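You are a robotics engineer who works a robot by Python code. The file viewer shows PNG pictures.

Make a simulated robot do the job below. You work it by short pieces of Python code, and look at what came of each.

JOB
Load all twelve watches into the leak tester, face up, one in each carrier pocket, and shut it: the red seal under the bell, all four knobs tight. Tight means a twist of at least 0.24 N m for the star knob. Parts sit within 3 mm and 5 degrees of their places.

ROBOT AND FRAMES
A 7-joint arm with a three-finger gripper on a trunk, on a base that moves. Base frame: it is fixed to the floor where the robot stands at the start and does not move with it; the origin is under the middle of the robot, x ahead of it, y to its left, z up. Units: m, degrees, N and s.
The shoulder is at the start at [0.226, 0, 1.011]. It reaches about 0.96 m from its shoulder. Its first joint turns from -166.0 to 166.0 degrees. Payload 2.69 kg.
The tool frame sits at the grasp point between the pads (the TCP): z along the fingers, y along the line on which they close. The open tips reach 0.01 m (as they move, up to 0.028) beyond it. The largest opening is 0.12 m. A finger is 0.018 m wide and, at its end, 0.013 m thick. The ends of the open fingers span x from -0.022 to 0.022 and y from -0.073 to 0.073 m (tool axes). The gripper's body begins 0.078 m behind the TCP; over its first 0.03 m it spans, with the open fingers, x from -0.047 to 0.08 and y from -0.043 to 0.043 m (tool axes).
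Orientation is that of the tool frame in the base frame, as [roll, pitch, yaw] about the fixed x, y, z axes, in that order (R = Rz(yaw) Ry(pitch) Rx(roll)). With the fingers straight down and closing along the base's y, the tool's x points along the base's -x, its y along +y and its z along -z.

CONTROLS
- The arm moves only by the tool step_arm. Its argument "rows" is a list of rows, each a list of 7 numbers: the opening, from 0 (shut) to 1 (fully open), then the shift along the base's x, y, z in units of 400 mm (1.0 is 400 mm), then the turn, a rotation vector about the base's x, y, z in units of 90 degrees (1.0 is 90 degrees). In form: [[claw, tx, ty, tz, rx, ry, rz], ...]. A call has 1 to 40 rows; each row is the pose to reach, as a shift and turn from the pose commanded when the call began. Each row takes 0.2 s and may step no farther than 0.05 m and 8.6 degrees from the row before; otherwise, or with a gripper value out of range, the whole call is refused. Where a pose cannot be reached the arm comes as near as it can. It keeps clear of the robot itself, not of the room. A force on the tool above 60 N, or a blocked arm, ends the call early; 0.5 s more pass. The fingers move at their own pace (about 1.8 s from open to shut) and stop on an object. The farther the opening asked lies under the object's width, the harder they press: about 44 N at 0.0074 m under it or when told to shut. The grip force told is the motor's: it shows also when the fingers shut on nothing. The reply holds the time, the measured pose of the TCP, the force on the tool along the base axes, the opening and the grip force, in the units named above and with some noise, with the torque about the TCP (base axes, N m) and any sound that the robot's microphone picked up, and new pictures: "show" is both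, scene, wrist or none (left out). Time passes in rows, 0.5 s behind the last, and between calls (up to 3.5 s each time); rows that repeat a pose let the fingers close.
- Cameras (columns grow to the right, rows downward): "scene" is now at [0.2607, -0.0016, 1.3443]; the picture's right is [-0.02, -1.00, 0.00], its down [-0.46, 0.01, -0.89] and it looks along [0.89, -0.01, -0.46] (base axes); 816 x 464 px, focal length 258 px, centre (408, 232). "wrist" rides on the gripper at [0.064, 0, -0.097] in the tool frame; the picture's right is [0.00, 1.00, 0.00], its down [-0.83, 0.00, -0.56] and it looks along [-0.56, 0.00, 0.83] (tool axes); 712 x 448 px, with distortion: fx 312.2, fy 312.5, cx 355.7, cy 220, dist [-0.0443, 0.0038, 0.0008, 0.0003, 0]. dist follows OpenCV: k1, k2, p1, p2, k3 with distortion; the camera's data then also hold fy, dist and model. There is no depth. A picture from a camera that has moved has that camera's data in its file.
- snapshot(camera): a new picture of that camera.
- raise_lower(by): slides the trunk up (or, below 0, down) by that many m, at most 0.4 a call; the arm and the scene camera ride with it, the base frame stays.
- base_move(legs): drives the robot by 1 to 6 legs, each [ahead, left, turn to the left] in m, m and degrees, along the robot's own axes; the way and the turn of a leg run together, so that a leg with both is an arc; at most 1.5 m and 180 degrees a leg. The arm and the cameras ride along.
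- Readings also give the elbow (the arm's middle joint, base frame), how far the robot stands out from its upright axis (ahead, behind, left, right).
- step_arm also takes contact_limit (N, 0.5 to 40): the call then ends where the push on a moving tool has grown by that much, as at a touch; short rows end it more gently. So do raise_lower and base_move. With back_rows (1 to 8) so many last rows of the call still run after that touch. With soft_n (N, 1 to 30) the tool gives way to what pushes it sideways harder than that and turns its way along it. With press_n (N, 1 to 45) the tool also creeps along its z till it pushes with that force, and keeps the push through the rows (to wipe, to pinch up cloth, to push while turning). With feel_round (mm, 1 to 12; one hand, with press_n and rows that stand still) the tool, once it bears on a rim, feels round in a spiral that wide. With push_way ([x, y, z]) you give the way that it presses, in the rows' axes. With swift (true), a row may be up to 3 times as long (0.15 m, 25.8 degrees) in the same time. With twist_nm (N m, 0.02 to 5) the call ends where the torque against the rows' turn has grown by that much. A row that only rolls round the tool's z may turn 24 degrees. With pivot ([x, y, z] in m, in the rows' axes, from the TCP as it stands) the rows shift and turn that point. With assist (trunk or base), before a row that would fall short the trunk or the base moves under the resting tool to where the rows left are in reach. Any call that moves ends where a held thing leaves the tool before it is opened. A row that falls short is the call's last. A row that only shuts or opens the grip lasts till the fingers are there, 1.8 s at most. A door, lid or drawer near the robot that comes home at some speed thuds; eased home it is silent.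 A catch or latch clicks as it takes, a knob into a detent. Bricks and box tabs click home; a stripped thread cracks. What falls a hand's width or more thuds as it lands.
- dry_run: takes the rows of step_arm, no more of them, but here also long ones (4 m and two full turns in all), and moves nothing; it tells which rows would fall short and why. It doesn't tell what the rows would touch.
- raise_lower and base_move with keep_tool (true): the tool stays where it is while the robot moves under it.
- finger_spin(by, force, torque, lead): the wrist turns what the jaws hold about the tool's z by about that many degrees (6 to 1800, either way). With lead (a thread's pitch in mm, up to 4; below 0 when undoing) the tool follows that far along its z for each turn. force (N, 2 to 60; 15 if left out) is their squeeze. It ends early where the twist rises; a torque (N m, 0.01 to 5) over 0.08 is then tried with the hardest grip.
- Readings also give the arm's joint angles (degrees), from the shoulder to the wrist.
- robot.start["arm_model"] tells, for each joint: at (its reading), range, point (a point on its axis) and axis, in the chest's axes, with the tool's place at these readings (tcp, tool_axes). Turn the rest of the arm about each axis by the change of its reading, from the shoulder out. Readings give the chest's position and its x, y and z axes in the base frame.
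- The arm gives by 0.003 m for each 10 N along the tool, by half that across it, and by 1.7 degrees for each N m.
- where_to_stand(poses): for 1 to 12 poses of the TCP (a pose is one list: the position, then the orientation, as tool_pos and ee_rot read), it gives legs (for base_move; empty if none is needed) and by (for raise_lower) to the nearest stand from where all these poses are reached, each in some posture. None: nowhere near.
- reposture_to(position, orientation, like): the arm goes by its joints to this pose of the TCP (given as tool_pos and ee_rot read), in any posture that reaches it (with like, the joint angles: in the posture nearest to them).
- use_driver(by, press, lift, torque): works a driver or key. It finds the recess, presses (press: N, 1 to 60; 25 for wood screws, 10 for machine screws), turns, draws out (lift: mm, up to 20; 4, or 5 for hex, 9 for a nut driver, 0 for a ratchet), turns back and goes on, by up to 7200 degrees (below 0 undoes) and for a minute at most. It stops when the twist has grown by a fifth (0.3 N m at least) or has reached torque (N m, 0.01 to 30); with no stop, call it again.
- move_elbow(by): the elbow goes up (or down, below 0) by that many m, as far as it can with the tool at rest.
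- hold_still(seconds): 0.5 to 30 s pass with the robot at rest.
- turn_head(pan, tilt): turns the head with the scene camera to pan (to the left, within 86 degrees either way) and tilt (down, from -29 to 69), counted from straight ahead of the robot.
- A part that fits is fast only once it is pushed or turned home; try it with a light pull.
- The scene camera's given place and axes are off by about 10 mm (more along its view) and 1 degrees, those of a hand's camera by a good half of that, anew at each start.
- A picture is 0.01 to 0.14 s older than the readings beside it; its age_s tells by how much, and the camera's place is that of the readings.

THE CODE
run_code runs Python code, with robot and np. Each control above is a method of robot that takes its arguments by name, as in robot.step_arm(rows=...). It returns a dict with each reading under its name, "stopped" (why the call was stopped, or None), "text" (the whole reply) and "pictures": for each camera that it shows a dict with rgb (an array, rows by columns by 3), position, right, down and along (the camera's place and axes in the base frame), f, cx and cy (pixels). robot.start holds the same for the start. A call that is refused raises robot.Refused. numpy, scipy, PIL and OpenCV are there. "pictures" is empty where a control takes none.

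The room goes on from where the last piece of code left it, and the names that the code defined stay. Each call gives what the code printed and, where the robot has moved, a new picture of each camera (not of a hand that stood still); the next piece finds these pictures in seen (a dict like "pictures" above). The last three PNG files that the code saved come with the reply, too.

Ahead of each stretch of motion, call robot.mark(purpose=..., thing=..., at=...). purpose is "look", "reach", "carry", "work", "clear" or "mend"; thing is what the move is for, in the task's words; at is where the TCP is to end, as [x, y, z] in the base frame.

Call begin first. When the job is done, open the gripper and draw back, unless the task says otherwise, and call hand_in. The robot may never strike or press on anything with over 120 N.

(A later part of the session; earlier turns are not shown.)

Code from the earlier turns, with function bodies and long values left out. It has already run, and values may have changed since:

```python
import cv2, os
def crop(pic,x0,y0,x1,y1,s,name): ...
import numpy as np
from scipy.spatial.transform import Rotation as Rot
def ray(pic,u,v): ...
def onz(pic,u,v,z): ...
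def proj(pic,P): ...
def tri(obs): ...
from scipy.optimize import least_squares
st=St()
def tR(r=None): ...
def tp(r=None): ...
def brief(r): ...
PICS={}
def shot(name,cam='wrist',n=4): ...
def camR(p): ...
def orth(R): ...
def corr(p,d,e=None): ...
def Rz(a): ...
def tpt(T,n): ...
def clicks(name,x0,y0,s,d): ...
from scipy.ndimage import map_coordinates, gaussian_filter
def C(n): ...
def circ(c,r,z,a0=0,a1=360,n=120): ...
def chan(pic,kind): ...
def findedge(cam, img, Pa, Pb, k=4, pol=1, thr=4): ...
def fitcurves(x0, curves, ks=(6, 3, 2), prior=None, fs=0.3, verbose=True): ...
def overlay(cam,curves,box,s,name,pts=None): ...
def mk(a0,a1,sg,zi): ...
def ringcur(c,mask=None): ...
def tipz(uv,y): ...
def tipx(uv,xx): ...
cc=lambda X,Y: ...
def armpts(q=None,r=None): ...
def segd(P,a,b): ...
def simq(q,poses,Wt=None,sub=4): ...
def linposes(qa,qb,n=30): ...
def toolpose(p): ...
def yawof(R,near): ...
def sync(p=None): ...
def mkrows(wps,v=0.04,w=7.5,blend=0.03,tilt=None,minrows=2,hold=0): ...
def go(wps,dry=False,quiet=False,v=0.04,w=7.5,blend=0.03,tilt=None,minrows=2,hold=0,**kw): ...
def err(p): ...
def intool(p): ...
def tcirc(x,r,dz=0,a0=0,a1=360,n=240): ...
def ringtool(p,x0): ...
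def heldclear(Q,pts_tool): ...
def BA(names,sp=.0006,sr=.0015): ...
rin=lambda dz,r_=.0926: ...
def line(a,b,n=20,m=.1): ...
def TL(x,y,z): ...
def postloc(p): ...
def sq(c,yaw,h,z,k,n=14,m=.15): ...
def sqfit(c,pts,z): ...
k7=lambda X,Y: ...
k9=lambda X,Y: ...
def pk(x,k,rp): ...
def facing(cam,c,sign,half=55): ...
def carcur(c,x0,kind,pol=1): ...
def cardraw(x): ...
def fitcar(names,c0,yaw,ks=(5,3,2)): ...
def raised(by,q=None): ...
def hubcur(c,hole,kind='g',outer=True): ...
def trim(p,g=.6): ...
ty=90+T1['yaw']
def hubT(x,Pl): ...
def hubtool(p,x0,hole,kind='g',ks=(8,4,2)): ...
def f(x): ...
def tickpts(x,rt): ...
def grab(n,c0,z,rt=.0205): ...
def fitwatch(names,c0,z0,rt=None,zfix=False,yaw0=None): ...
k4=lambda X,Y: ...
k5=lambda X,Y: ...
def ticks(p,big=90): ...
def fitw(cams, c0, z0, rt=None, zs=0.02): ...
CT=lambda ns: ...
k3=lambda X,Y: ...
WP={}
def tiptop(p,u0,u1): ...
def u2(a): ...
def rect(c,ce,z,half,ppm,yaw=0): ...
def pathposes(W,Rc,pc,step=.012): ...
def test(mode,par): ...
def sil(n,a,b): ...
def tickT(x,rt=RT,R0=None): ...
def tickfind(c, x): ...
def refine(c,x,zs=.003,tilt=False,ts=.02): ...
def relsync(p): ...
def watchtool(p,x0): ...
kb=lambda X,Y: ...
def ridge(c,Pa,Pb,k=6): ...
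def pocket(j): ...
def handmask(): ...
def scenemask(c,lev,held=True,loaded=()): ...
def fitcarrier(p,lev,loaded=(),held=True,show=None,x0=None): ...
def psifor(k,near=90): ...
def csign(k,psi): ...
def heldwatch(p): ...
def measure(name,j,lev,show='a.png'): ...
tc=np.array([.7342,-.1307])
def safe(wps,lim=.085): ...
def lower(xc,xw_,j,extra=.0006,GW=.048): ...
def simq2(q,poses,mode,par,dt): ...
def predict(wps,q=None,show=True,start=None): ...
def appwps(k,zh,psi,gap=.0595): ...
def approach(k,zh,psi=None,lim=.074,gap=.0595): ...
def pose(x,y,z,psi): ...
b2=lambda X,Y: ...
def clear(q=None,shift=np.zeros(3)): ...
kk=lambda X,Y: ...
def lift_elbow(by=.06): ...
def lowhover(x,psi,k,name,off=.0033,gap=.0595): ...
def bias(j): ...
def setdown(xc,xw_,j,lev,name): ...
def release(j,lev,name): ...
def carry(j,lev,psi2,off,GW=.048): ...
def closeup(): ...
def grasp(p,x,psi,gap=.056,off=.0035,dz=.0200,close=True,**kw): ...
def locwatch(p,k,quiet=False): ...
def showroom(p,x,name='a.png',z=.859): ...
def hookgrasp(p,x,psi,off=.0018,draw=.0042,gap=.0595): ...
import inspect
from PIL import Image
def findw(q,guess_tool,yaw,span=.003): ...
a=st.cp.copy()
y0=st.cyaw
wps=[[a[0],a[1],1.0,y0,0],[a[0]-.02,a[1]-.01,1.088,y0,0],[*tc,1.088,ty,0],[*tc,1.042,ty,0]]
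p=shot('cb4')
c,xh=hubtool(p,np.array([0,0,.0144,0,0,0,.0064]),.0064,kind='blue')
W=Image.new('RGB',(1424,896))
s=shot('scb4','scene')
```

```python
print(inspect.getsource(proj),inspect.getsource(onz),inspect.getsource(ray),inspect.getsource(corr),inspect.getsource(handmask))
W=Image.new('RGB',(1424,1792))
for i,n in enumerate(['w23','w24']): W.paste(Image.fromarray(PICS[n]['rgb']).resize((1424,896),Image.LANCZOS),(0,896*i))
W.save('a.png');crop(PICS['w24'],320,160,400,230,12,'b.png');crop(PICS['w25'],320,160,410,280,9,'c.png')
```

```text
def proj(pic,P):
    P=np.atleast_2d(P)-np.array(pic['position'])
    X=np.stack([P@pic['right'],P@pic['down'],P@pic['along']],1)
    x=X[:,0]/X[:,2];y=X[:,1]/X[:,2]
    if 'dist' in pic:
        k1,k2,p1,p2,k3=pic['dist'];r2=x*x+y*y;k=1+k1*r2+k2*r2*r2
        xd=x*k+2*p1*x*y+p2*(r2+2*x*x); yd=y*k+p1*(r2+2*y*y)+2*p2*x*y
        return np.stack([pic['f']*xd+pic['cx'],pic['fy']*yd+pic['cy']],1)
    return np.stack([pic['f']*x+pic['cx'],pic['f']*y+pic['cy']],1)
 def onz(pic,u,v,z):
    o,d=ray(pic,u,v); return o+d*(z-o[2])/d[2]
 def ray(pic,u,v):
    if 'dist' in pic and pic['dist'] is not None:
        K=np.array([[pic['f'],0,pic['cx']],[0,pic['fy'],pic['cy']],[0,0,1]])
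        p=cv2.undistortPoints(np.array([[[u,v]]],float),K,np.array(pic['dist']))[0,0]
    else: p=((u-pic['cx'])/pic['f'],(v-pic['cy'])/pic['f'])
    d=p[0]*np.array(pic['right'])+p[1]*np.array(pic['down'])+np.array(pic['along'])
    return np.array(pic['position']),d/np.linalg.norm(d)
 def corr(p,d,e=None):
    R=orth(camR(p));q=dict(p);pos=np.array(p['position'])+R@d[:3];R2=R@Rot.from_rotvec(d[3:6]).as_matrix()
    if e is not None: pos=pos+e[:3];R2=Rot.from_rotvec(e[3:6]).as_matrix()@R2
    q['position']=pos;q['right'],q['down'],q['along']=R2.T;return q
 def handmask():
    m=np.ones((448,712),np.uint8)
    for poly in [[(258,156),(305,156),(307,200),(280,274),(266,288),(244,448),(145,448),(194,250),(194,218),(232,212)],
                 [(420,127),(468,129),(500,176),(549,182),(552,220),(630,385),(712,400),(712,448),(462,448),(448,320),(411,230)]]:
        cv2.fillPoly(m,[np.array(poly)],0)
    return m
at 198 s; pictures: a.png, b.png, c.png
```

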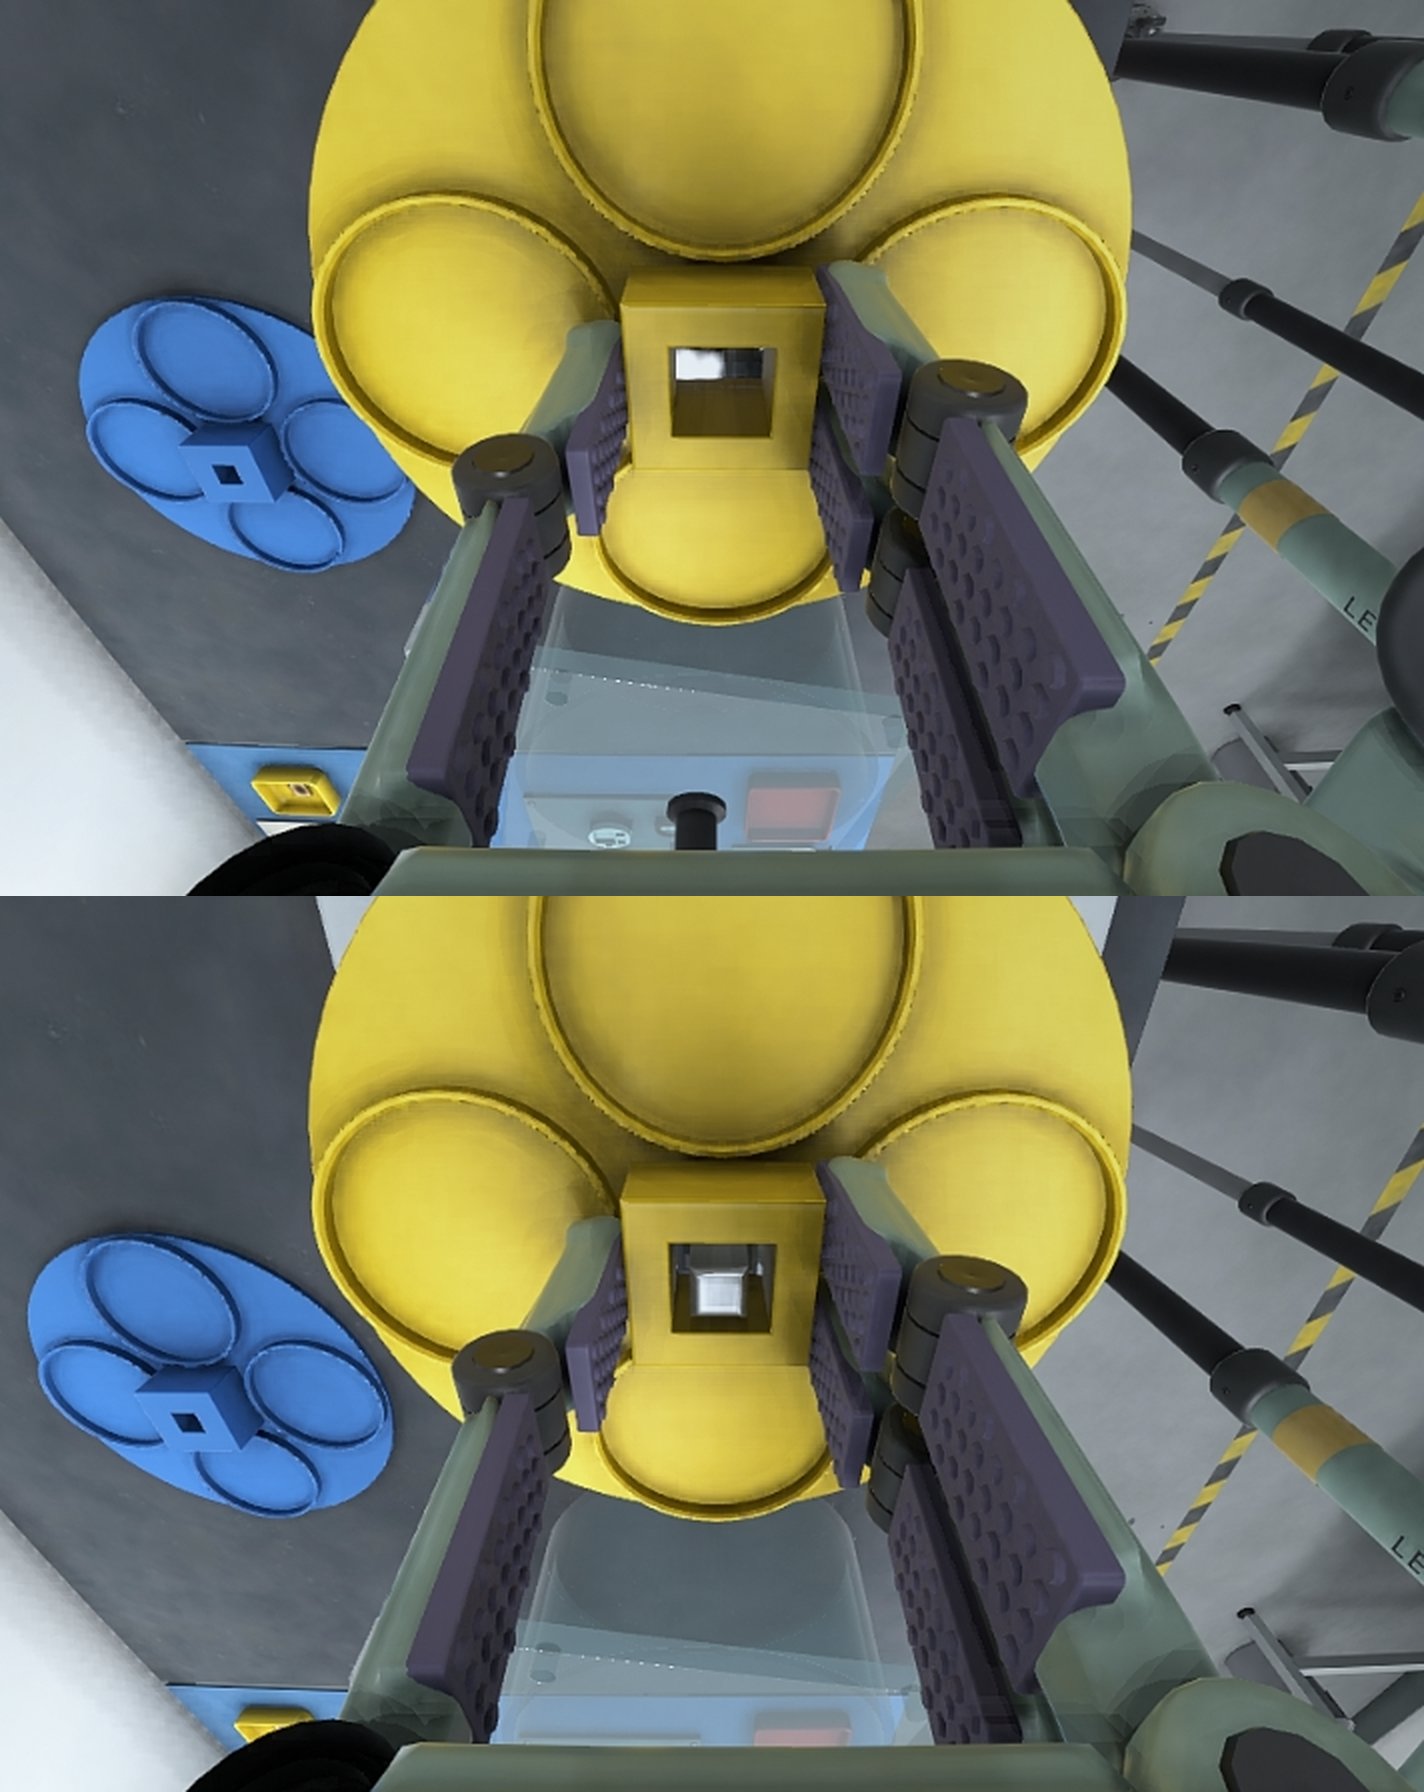

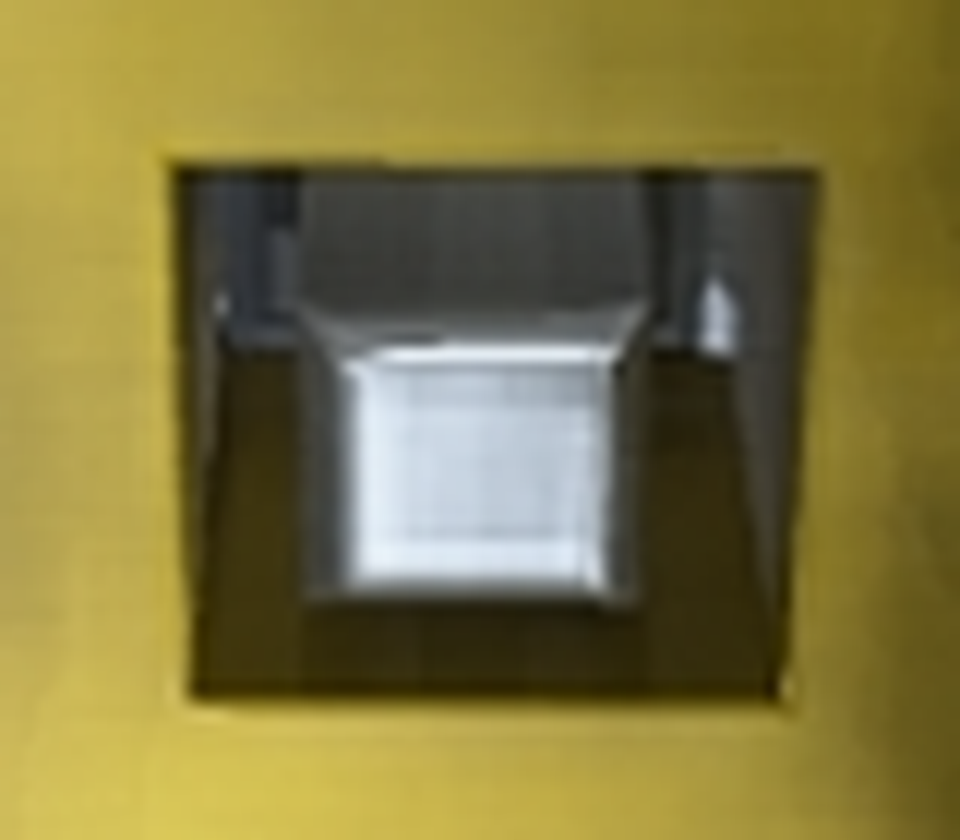

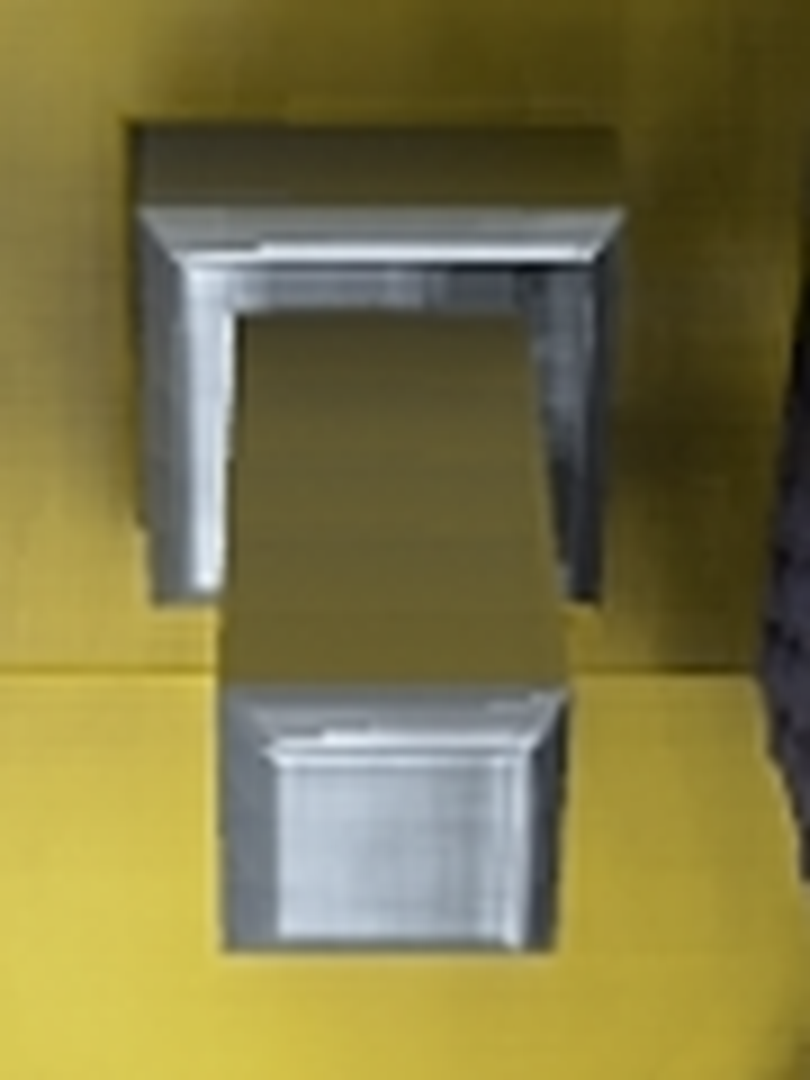

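```python
from scipy.ndimage import gaussian_filter
from scipy.optimize import minimize
def rays(c,uv):
    K=np.array([[c['f'],0,c['cx']],[0,c['fy'],c['cy']],[0,0,1]]);pp=cv2.undistortPoints(np.array(uv,float).reshape(-1,1,2),K,np.array(c['dist']))[:,0]
    return pp[:,:1]*np.array(c['right'])+pp[:,1:]*np.array(c['down'])+np.array(c['along'])
def onzs(c,uv,z):
    d=rays(c,uv);o=np.array(c['position']);return o+d*((z-o[2])/d[:,2:])
def matchp(A,B,feats,rng=5):
    IA=gaussian_filter(A['rgb'].astype(float).mean(2),.6);IB=gaussian_filter(B['rgb'].astype(float).mean(2),.6);out=[]
    for u,v,z,hw,hh in feats:
        U,V=np.meshgrid(np.arange(-hw,hw+1)+u,np.arange(-hh,hh+1)+v);uv=np.c_[U.ravel(),V.ravel()].astype(float)
        a=map_coordinates(IA,[uv[:,1],uv[:,0]],order=1);Bm=np.c_[np.ones(len(a)),uv-[u,v]];Q,_=np.linalg.qr(Bm)
        nrm=lambda a:(lambda b:b/(np.linalg.norm(b)+1e-9))(a-Q@(Q.T@a));a=nrm(a)
        Pw=onzs(A,uv,z);ub=proj(B,Pw)
        f=lambda s:-a@nrm(map_coordinates(IB,[ub[:,1]+s[1],ub[:,0]+s[0]],order=1,mode='nearest'))
        s0=min(((i,j) for i in range(-rng,rng+1) for j in range(-rng,rng+1)),key=f)
        s=minimize(f,np.array(s0,float)+.01,method='Nelder-Mead',options=dict(xatol=.01,fatol=1e-6,initial_simplex=np.array(s0,float)+[[0,0],[.4,0],[0,.4]]))
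        H=np.zeros((2,2));e=.5
        for i in range(2):
            for j in range(2):
                ei=np.eye(2)[i]*e;ej=np.eye(2)[j]*e;H[i,j]=(f(s.x+ei+ej)-f(s.x+ei-ej)-f(s.x-ei+ej)+f(s.x-ei-ej))/(4*e*e)
        w,Vv=np.linalg.eigh(H);Wm=(Vv*np.sqrt(np.clip(w/w.max(),0,1)))@Vv.T
        P0=onzs(A,[[u,v]],z)[0];out.append((P0,proj(B,P0)[0]+s.x,Wm,-s.fun,(u,v),s.x))
    return out
def solvepose(B,M,thr=.6,show=True,st_=.003,sr=.005):
    M=[m for m in M if m[3]>thr];z6=np.zeros(6)
    f=lambda e:np.r_[np.concatenate([m[2]@(proj(corr(B,z6,e),m[0])[0]-m[1]) for m in M]),.15*e[:3]/st_,.15*e[3:]/sr]
    s=least_squares(f,z6,x_scale=1e-3,loss='cauchy',f_scale=.2);cov=np.linalg.inv(s.jac.T@s.jac)*.15**2
    if show:
        for m,rs in zip(M,s.fun[:-6].reshape(-1,2)): print(m[4],'ncc %.2f'%m[3],m[5].round(2),rs.round(2))
    print('dpos mm',(s.x[:3]*1000).round(2),'drot deg',np.degrees(s.x[3:]).round(2),'sd',(np.sqrt(np.diag(cov))[:3]*1000).round(2));return s.x
F_floor=[(703,118,0,8,16),(612,275,0,14,18),(597,297,0,10,14),(585,318,0,6,9),(616,355,0.01,8,6),(560,309,0,5,5)]
F_tab=[(102,58,.85,14,14),(155,302,.85,12,10),(95,373,.85,10,8),(147,396,.87,22,14),(160,373,.85,18,4)]
F_bell=[(278,343,.963,9,10),(320,340,.969,25,6),(370,346,.969,25,6),(290,324,.957,14,5),(400,338,.957,20,5)]
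F_knob=[(348,404,.975,17,11),(348,418,1.0,14,5),(396,403,.87,24,17),(303,417,.87,12,6)]
F_car=[(114,237,.8755,9,9),(102,180,.859,36,28),(56,215,.859,16,24),(143,262,.859,28,20),(165,225,.859,14,22)]
A=C('w23')
e_cb=solvepose(C('cb4'),matchp(A,C('cb4'),F_floor+F_tab+F_bell+F_knob))
e_24=solvepose(C('w24'),matchp(A,C('w24'),F_floor+F_tab[:3]+F_tab[4:]+F_bell+F_car))
```

```text
(703, 118) ncc 1.00 [-0.71 -0.14] [ 0.02 -0.06]
(612, 275) ncc 0.96 [-0.58 -0.56] [-0.02  0.03]
(597, 297) ncc 1.00 [-0.57 -0.55] [-0.04  0.  ]
(585, 318) ncc 1.00 [-0.58 -0.58] [-0.04  0.01]
(616, 355) ncc 1.00 [-0.85 -0.62] [ 0.03 -0.  ]
(560, 309) ncc 0.94 [-1.72  0.45] [ 1.2  -0.88]
(102, 58) ncc 0.92 [-0.26 -1.52] [0.02 0.04]
(155, 302) ncc 0.94 [-0.11 -0.29] [-0.02 -0.06]
(95, 373) ncc 0.94 [-0.04 -0.04] [-0.14 -0.1 ]
(147, 396) ncc 0.98 [-0.19 -0.12] [-0.01 -0.07]
(160, 373) ncc 0.93 [-6.89 -0.42] [0.26 0.07]
(278, 343) ncc 0.95 [ 0.63 -0.37] [0.01 0.03]
(320, 340) ncc 0.89 [-0.62 -0.57] [0.64 0.1 ]
(370, 346) ncc 0.98 [ 0.77 -0.35] [ 0.05 -0.07]
(290, 324) ncc 0.99 [ 0.91 -0.4 ] [-0.07  0.04]
(400, 338) ncc 0.98 [ 1.04 -0.37] [-0.02 -0.06]
(348, 404) ncc 0.99 [ 0.56 -0.3 ] [ 0.07 -0.03]
(348, 418) ncc 1.00 [0.87 0.44] [-0.08 -0.16]
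(396, 403) ncc 0.99 [ 0.16 -0.59] [0.02 0.13]
(303, 417) ncc 0.96 [ 0.09 -0.42] [-0.01  0.07]
dpos mm [ 1.38  0.48 -0.47] drot deg [0.08 0.08 0.06] sd [0.15 0.16 0.16]
(703, 118) ncc 0.77 [-3.68  2.3 ] [ 0.68 -1.07]
(612, 275) ncc 0.96 [-1.49 -0.04] [ 0.29 -0.19]
(597, 297) ncc 1.00 [-0.8  -0.58] [-0.01  0.02]
(585, 318) ncc 1.00 [-0.71 -0.64] [-0.04  0.04]
(616, 355) ncc 0.99 [-0.85 -0.67] [-0.05  0.1 ]
(560, 309) ncc 0.93 [0.45 5.95] [ 1.17 -2.89]
(102, 58) ncc 0.92 [-1.27 -3.29] [ 0.21 -0.02]
(155, 302) ncc 0.87 [-0.93 -1.82] [0.03 0.04]
(95, 373) ncc 0.90 [-0.61 -1.26] [-0.11 -0.07]
(160, 373) ncc 0.84 [-15.27  -1.79] [ 0.58 -0.09]
(278, 343) ncc 0.88 [-1.66 -1.21] [ 0.63 -1.37]
(320, 340) ncc 0.78 [ 1.05 -2.56] [-0.72  0.02]
(370, 346) ncc 0.88 [-5.25 -3.14] [ 0.56 -0.02]
(290, 324) ncc 0.93 [-1.12 -2.66] [0.09 0.02]
(400, 338) ncc 0.98 [ 0.25 -2.36] [-0.17 -0.05]
(114, 237) ncc 1.00 [-1.12 -2.26] [ 0.08 -0.08]
(102, 180) ncc 0.98 [-0.93 -2.79] [-0.13  0.22]
(56, 215) ncc 0.98 [-1.02 -2.63] [-0.17  0.28]
(143, 262) ncc 0.96 [-0.86 -2.23] [-0.09  0.16]
(165, 225) ncc 0.87 [ 0.3  -1.63] [-0.28 -0.2 ]
dpos mm [-0.    1.7   1.01] drot deg [0.05 0.05 0.08] sd [0.27 0.21 0.19]
at 198 s; pictures: none, as the robot has not moved
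```

```python
z6=np.zeros(6)
c24=corr(C('w24'),z6,e_24)
# post's shoulder corners (under the chamfer) in w24, from the crop
cor=np.array([[300,306],[650,303],[637,603],[303,598]])/12+[320,160]-.5
for zz in(.986,.9875,.989):
    Pc=onzs(c24,cor,zz);print(zz,Pc.mean(0).round(4),np.linalg.norm(np.roll(Pc,1,0)-Pc,axis=1).round(4))
e_25=solvepose(C('w25'),matchp(c24,C('w25'),[(592,295,0,10,14),(585,330,0,6,9),(621,360,.01,8,6),(94,263,.8755,9,9),(80,205,.859,36,28),(36,245,.859,14,24),(128,288,.859,28,20),(155,250,.859,28,22),(145,338,.85,12,10)]),show=True)
c25=corr(C('w25'),z6,e_25)
cor2=np.array([[220,688],[572,686],[556,953],[222,951]])/9+[320,160]-.5
P_=[tri([c24,c25],[a_,b_]) for a_,b_ in zip(cor,cor2)] if False else None
for zz in(.986,.9875,.989):
    Pc=onzs(c25,cor2,zz);print(zz,Pc.mean(0).round(4),np.linalg.norm(np.roll(Pc,1,0)-Pc,axis=1).round(4))
def holeworld(name,e,xh,depth=.0254):
    p=PICS[name];t,R=toolpose(p);c0=C(p);c1=corr(c0,z6,e)
    Pw=t+R@hubT(xh,np.array([[0,0,depth]]))[0]
    Rr=Rot.from_rotvec(e[3:]).as_matrix();return c1['position']+Rr@(Pw-c0['position']),Pw
print(holeworld('cb4',e_cb,xh),tc)
```

```text
0.986 [ 0.7349 -0.1283  0.986 ] [0.0117 0.0119 0.012  0.0119]
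0.9875 [ 0.7349 -0.1292  0.9875] [0.0115 0.0117 0.0119 0.0118]
0.989 [ 0.7348 -0.13    0.989 ] [0.0114 0.0116 0.0117 0.0116]
(592, 295) ncc 1.00 [ 0.43 -0.79] [0.01 0.02]
(585, 330) ncc 1.00 [ 0.3  -0.72] [ 0.01 -0.03]
(621, 360) ncc 0.99 [ 0.27 -0.78] [-0.01  0.04]
(94, 263) ncc 1.00 [ 1.77 -2.28] [ 0.2  -0.26]
(80, 205) ncc 0.98 [ 2.11 -2.76] [-0.02  0.01]
(36, 245) ncc 0.81 [ 2.19 -2.59] [-0.17  0.2 ]
(128, 288) ncc 0.97 [ 1.7  -2.51] [0.01 0.2 ]
(155, 250) ncc 0.98 [ 2.11 -2.43] [ 0.   -0.03]
(145, 338) ncc 0.87 [ 1.63 -1.77] [-0.01 -0.16]
dpos mm [2.35 1.53 0.64] drot deg [ 0.09 -0.03  0.01] sd [1.02 0.55 1.01]
0.986 [ 0.7355 -0.1273  0.986 ] [0.0121 0.0121 0.0123 0.0123]
0.9875 [ 0.7354 -0.1285  0.9875] [0.0118 0.0118 0.012  0.012 ]
0.989 [ 0.7354 -0.1298  0.989 ] [0.0116 0.0116 0.0118 0.0118]
(array([ 0.7337, -0.1303,  1.0026]), array([ 0.7325, -0.131 ,  1.0029])) [ 0.7342 -0.1307]
at 198 s; pictures: none, as the robot has not moved
```

```python
post=np.array([.7350,-.1299]);hw,_=holeworld('cb4',e_cb,xh)
a=st.cp+np.r_[post-hw[:2],.9935-hw[2]]
r=go([[*a,st.cyaw,0]],v=.005)
p=shot('cb5');e5=solvepose(C('cb5'),matchp(A,C('cb5'),F_floor[:5]+F_tab[:4]+F_bell+F_knob),show=False)
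hw,_=holeworld('cb5',e5,xh);print(hw,(post-hw[:2])*1000, yawof(toolpose(p)[1],80))
```

```text
t 199.3 pos [0.7348, -0.1304, 1.0346] rot [179.9, 0.1, -95.4] yaw 84.6 F [0.5, -0.3, -1.9] T [0.02, -0.04, 0.02] gap 0.0376 gf 43.8 
  q [-107.3, 107.7, 66.2, 108.5, 64.9, 105.7, 87.4] elbow [0.3916, -0.1112, 1.1531] stopped None
  extra {"joints allow a turn about the tool's z of": [80.0, -20.0]}
dpos mm [-0.71  0.36 -0.06] drot deg [ 0.09  0.06 -0.01] sd [0.17 0.21 0.22]
[ 0.7351 -0.1292  0.9945] [-0.0782 -0.7101] 84.664612278513
at 199 s; pictures: scene, wrist
```

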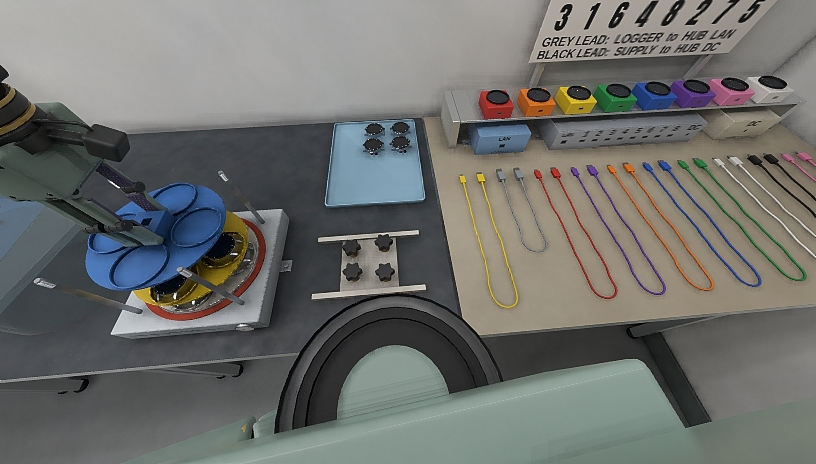

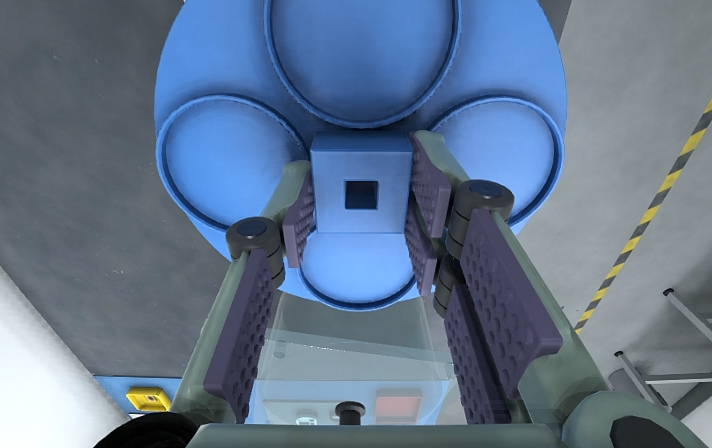

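```python
a=st.cp+np.r_[(post-hw[:2])*.8,0]
r=go([[a[0],a[1],a[2]-.002,st.cyaw,0],[a[0],a[1],a[2]-.0330,st.cyaw,0]],v=.0035,blend=.001,hold=1,contact_limit=8)
p=shot('cb6');crop(p,300,130,420,250,8,'b.png');print(toolpose(p)[0])
s=shot('scb6','scene');crop(s,20,150,310,350,5,'c.png')
```

```text
t 201.8 pos [0.7338, -0.1304, 1.0034] rot [180.0, 0.1, -95.4] yaw 84.6 F [-0.1, 0.8, 1.1] T [0.02, 0.01, 0.02] gap 0.0376 gf 44.0 
  q [-108.0, 105.1, 68.6, 111.7, 67.6, 103.4, 86.6] elbow [0.386, -0.1095, 1.1411] stopped None
  extra {"joints allow a turn about the tool's z of": [90.0, -40.0]}
[ 0.7343 -0.1299  1.0009]
at 202 s; pictures: scene, wrist, b.png, c.png
```

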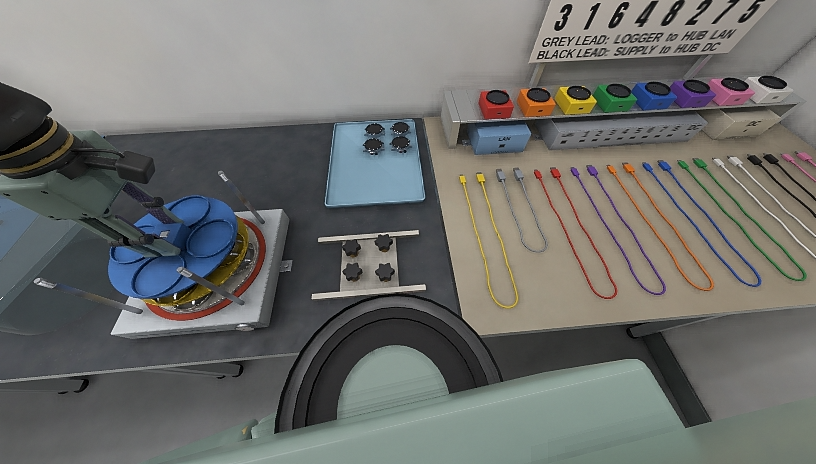

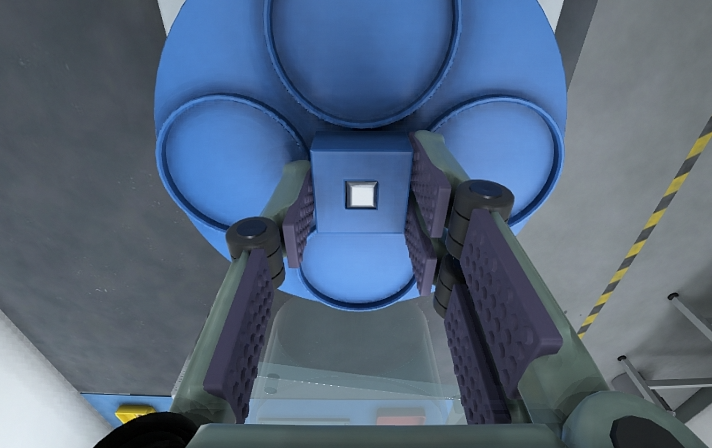

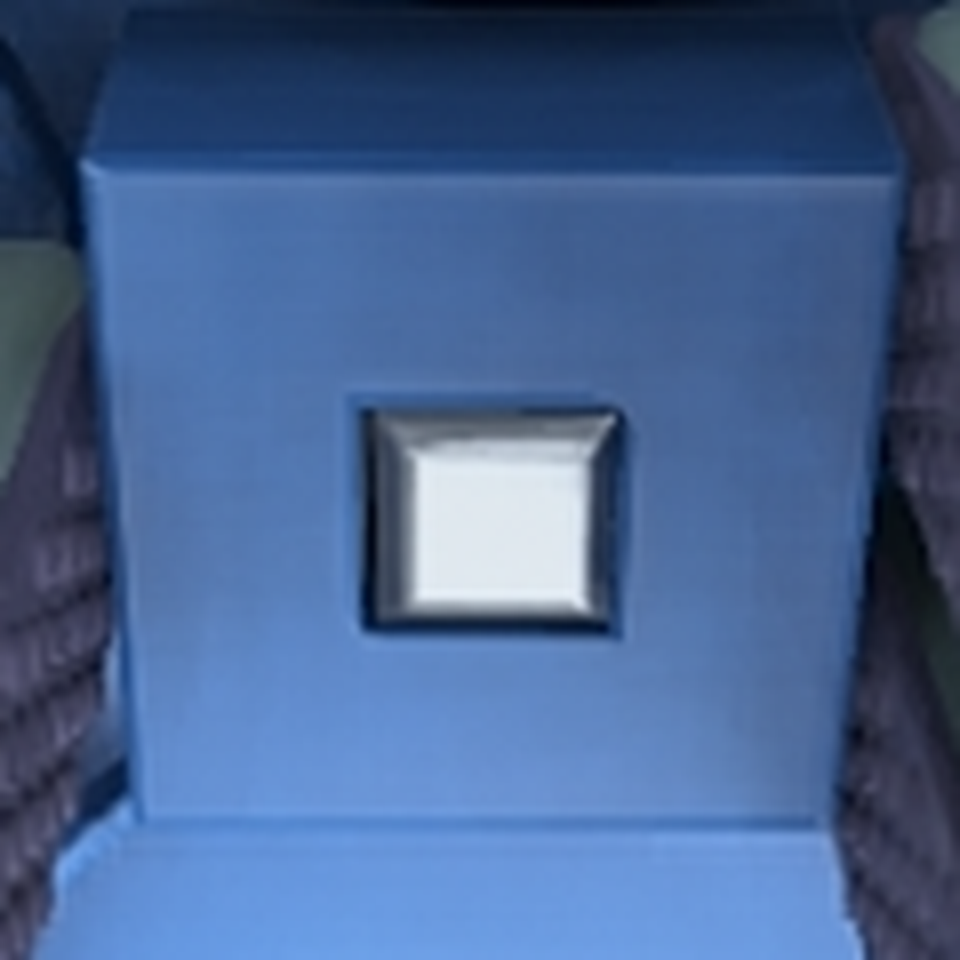

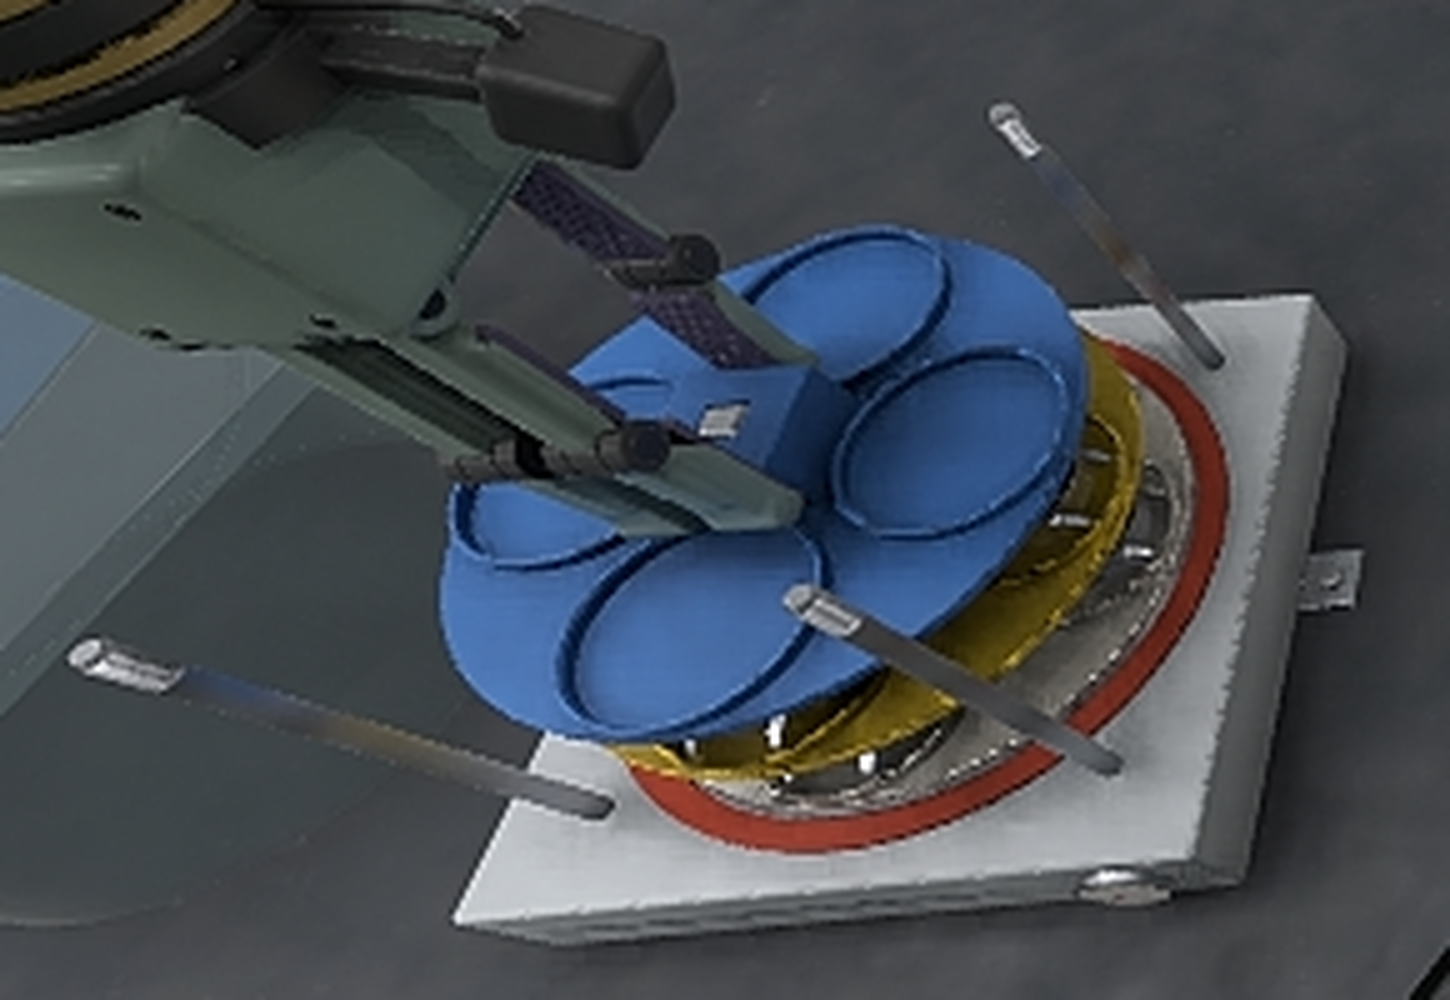

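```python
robot.mark(purpose='clear',thing='blue carrier',at=[*st.cp[:2],1.072])
r=go([[*st.cp,st.cyaw,.052]],minrows=1,quiet=True);print(r['finger_gap'],r['force'])
p=shot('cb7');lev=2
xc=fitcarrier(p,2,loaded=[],held=False,show='a.png');print(xc)
k=(2,1);print(psifor(k));wps=appwps(k,.945,psifor(k));predict(wps)
```

```text
0.0516 [-1.0, -1.5, 0.1]
n [15, 19, 19, 29, 10, 40, 40, 9, 22, 7, 11, 17, 20, 21, 34] med res 0.21
[ 0.7355 -0.1302 -5.1746  0.9661]
86.95903923696028
[ 0.735 -0.131  1.072 84.639] [-107.  113.   65.  104.   61.  107.   90.] clear [0.253 0.2  ]
[ 0.8   -0.275  1.072 85.799] [-90. 113.  61. 111.  57. 106.  63.] clear [0.207 0.206]
[ 0.972 -0.416  0.99  86.727] [-53. 110.  80.  94.  69.  98.  50.] clear [0.109 0.134]
[ 1.029 -0.463  0.965 86.959] [-41. 107.  85.  82.  73.  97.  51.] clear [0.107 0.131]
[ 1.029 -0.463  0.945 86.959] [-41. 106.  86.  84.  75.  96.  50.] clear [0.106 0.123]
at 203 s; pictures: scene, wrist, a.png
```

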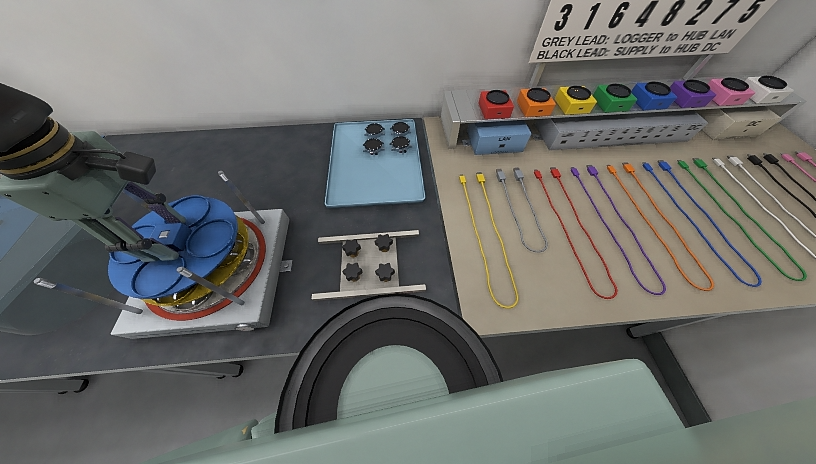

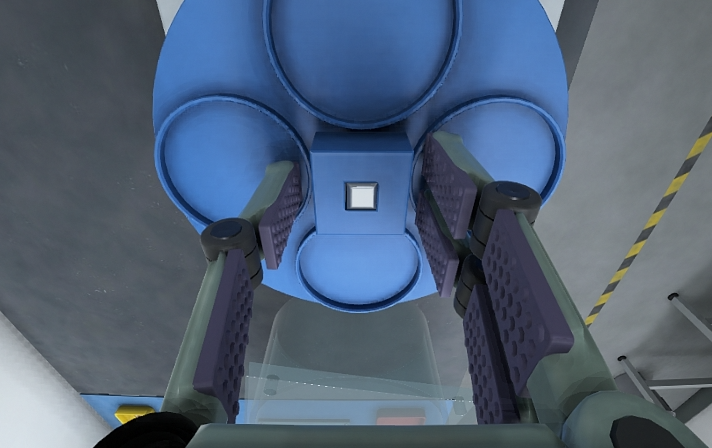

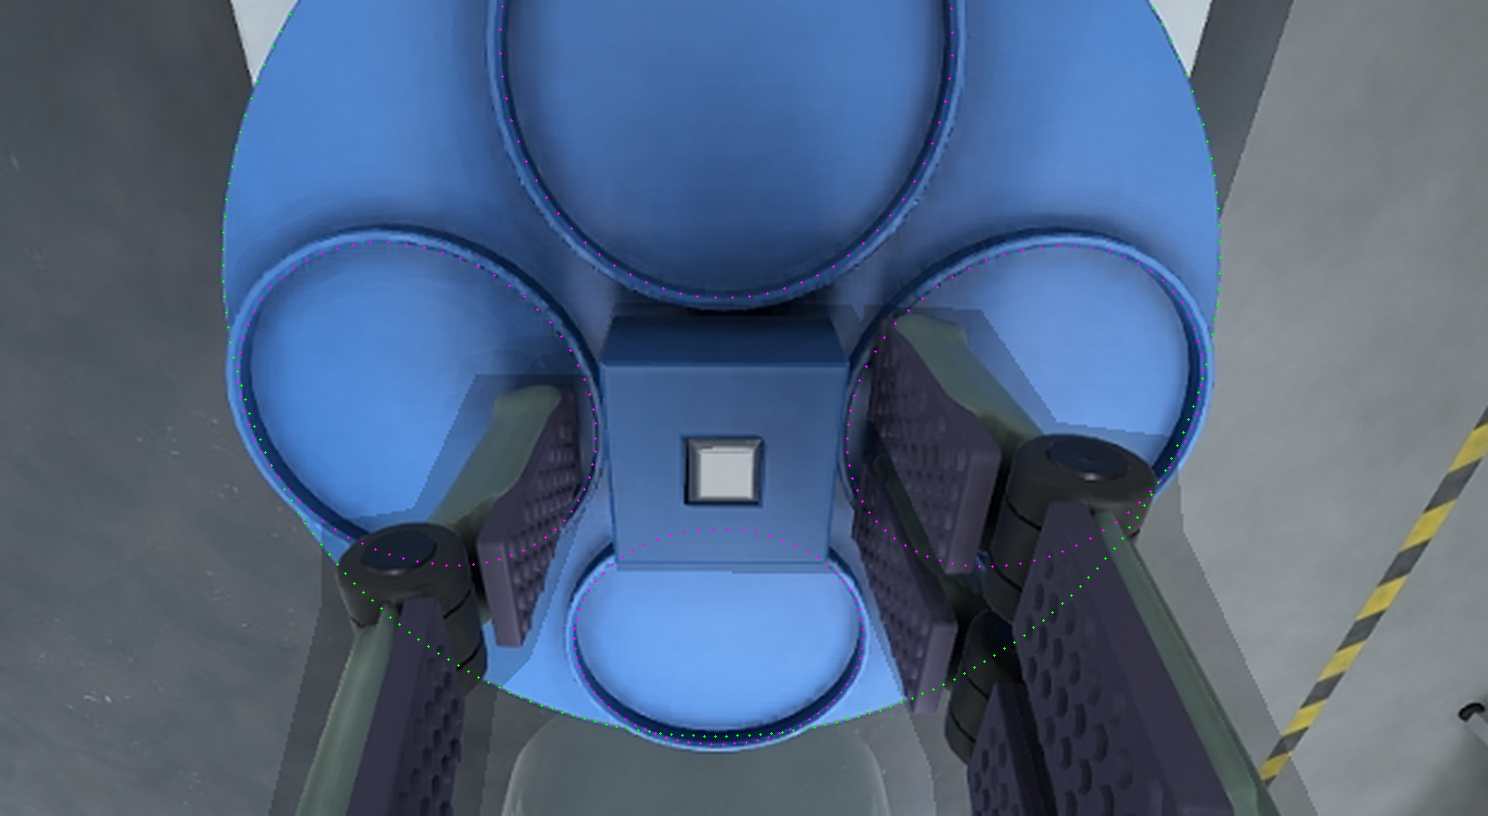

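```python
r=approach(k,.935)
p=shot('a21');X={}
for kk in [(2,1),(3,1),(2,2),(3,2)]:
    try: X[kk]=locwatch(p,kk)
    except Exception as e: print(kk,'fail',e)
for a_,b_ in[((2,1),(3,1)),((2,2),(3,2))]:
    if a_ in X and b_ in X: d_=X[b_][:2]-X[a_][:2];print(np.linalg.norm(d_),np.degrees(np.arctan2(d_[1],d_[0])))
im=rect(C(p),[1.075,-.50],.862,.085,6000,-6);Image.fromarray(im).save('a.png')
```

```text
predicted clearance 0.102 end q [-42. 105.  86.  84.  75.  95.  50.]
t 206.4 pos [1.0301, -0.4634, 0.9346] rot [179.9, 0.0, -93.3] yaw 86.7 F [-0.1, 0.2, 0.5] T [-0.01, -0.01, 0.0] gap 0.0598 gf 0.2 
  q [-41.5, 106.3, 87.7, 84.4, 74.0, 93.8, 49.9] elbow [0.744, -0.2395, 1.1379] stopped None
  extra {"joints allow a turn about the tool's z of": [120.0, -230.0]}
clear [0.108 0.124]
watch (2, 1) [  1.0306  -0.4608 176.931    0.865 ] 12 0.08
watch (3, 1) [ 1.0943 -0.4709 -7.3956  0.865 ] 11 0.06
watch (2, 2) [  1.0247  -0.534  183.1413   0.8649] 4 0.03
(2, 2) fail 
watch (3, 2) [ 1.0869 -0.5435 -0.7891  0.8649] 3 0.02
(3, 2) fail 
0.06457067612563239 -9.045160302952295
at 206 s; pictures: scene, wrist, a.png
```

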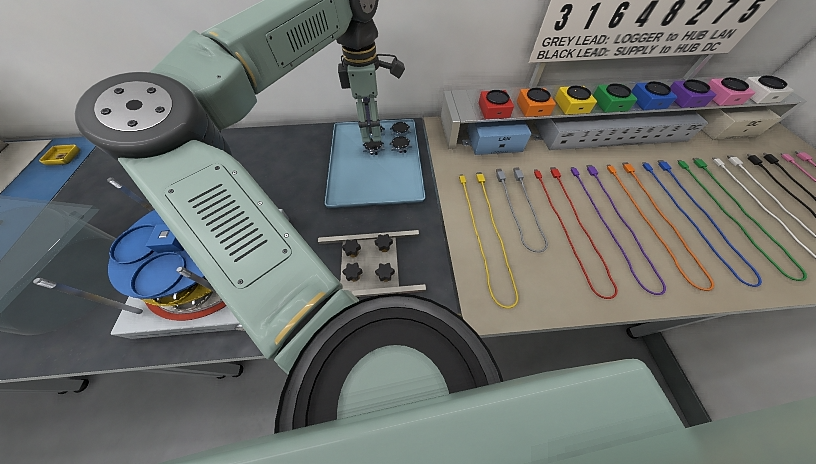

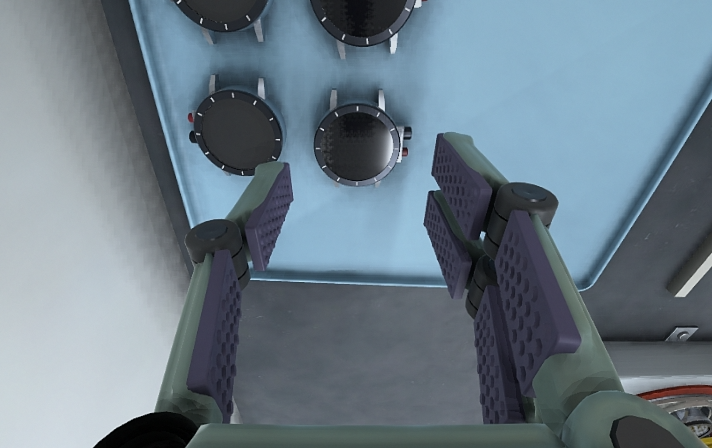

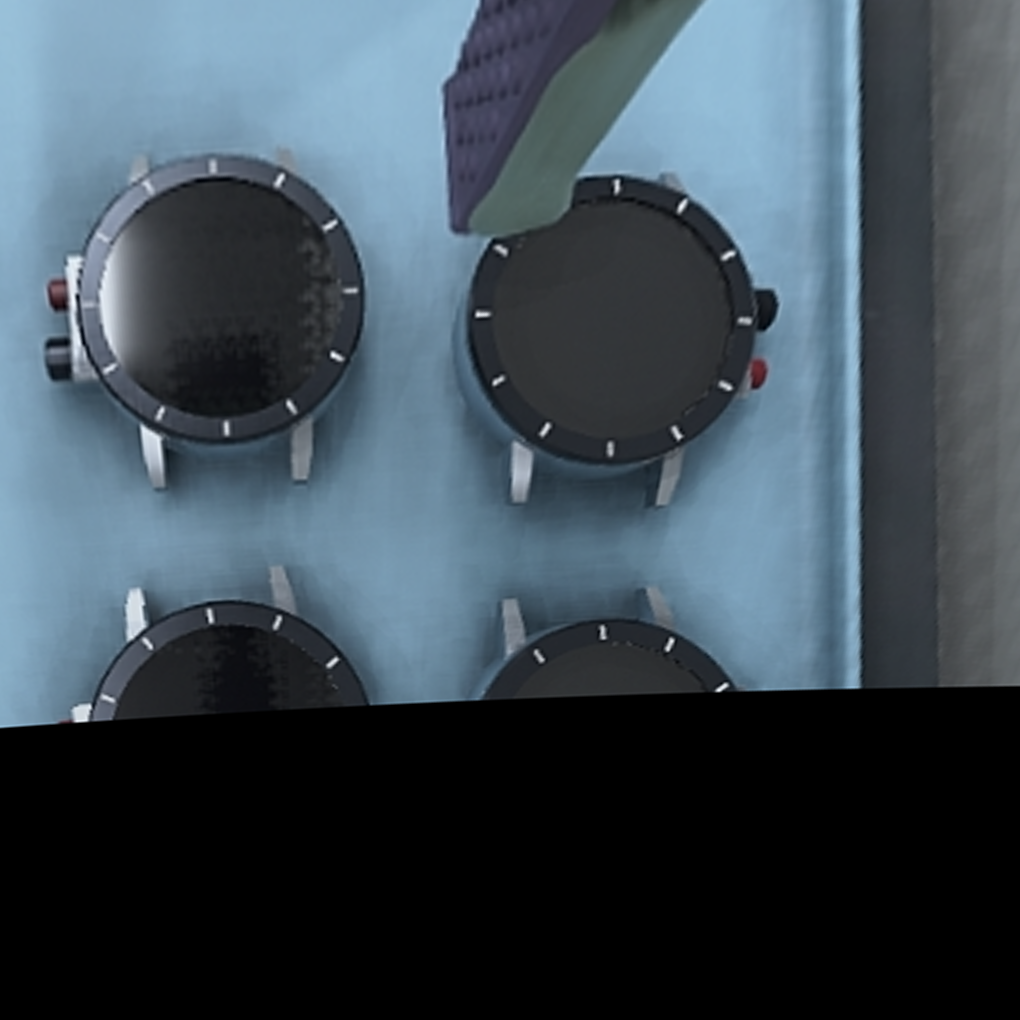

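```python
x=X[k];WP[k][:2]=x[:2];WP[(3,1)][:2]=X[(3,1)][:2];relsync(p);psi=x[2]-90
p,x=lowhover(x,psi,k,'b21',off=.0042)
t,R=toolpose(p);print('in tool',(R.T@(np.r_[x[:2],x[3]]-t)*1000).round(1));x31=locwatch(p,(3,1));print('nb in tool',(R.T@(np.r_[x31[:2],x31[3]]-t)*1000).round(1))
```

```text
q [-42.5, 103.8, 89.7, 87.2, 76.2, 90.9, 48.8] clear [0.095 0.106]
watch (2, 1) [  1.0306  -0.4607 176.9712   0.8657] 11 0.08
in tool [ 0.6 -5.2 33.6]
watch (3, 1) [ 1.0944 -0.4708 -7.3614  0.8656] 12 0.06
nb in tool [  7.2 -69.4  33.7]
at 207 s; pictures: scene, wrist
```

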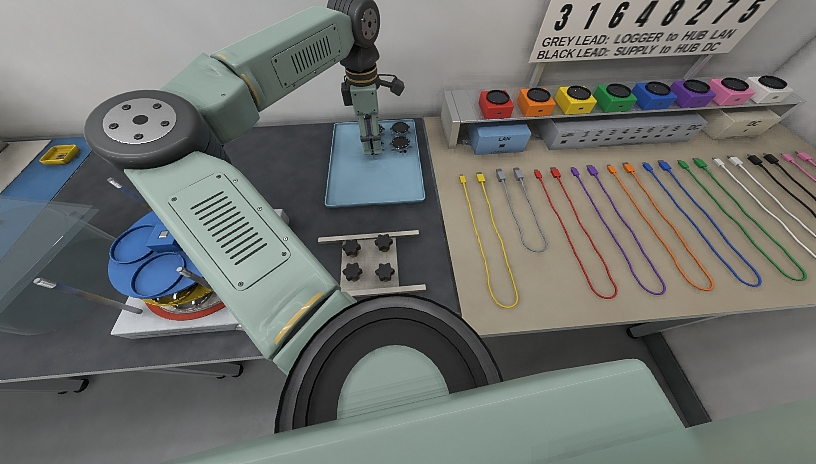

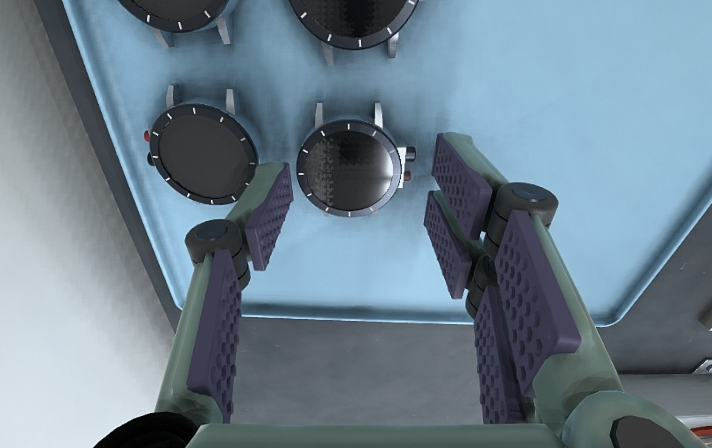

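```python
grasp(p,x,psi,gap=.0595,off=.0042,dz=.0195,close=False)
crop(PICS['g'],200,100,480,280,4.5,'a.png')
```

```text
t 208.5 pos [1.0247, -0.4639, 0.8841] rot [-180.0, 0.0, -93.3] yaw 86.7 F [-0.4, 0.4, 0.4] T [-0.02, 0.01, 0.01] gap 0.0598 gf 0.0 
  q [-42.4, 102.8, 90.7, 87.5, 77.2, 89.7, 48.5] elbow [0.7435, -0.2323, 1.1138] stopped None
  extra {"joints allow a turn about the tool's z of": [120.0, -230.0]}
watch (2, 1) [  1.0294  -0.4618 177.0642   0.8666] 10 0.06
in tool [-0.6 -3.9 18.9]
at 209 s; pictures: scene, wrist, a.png
```

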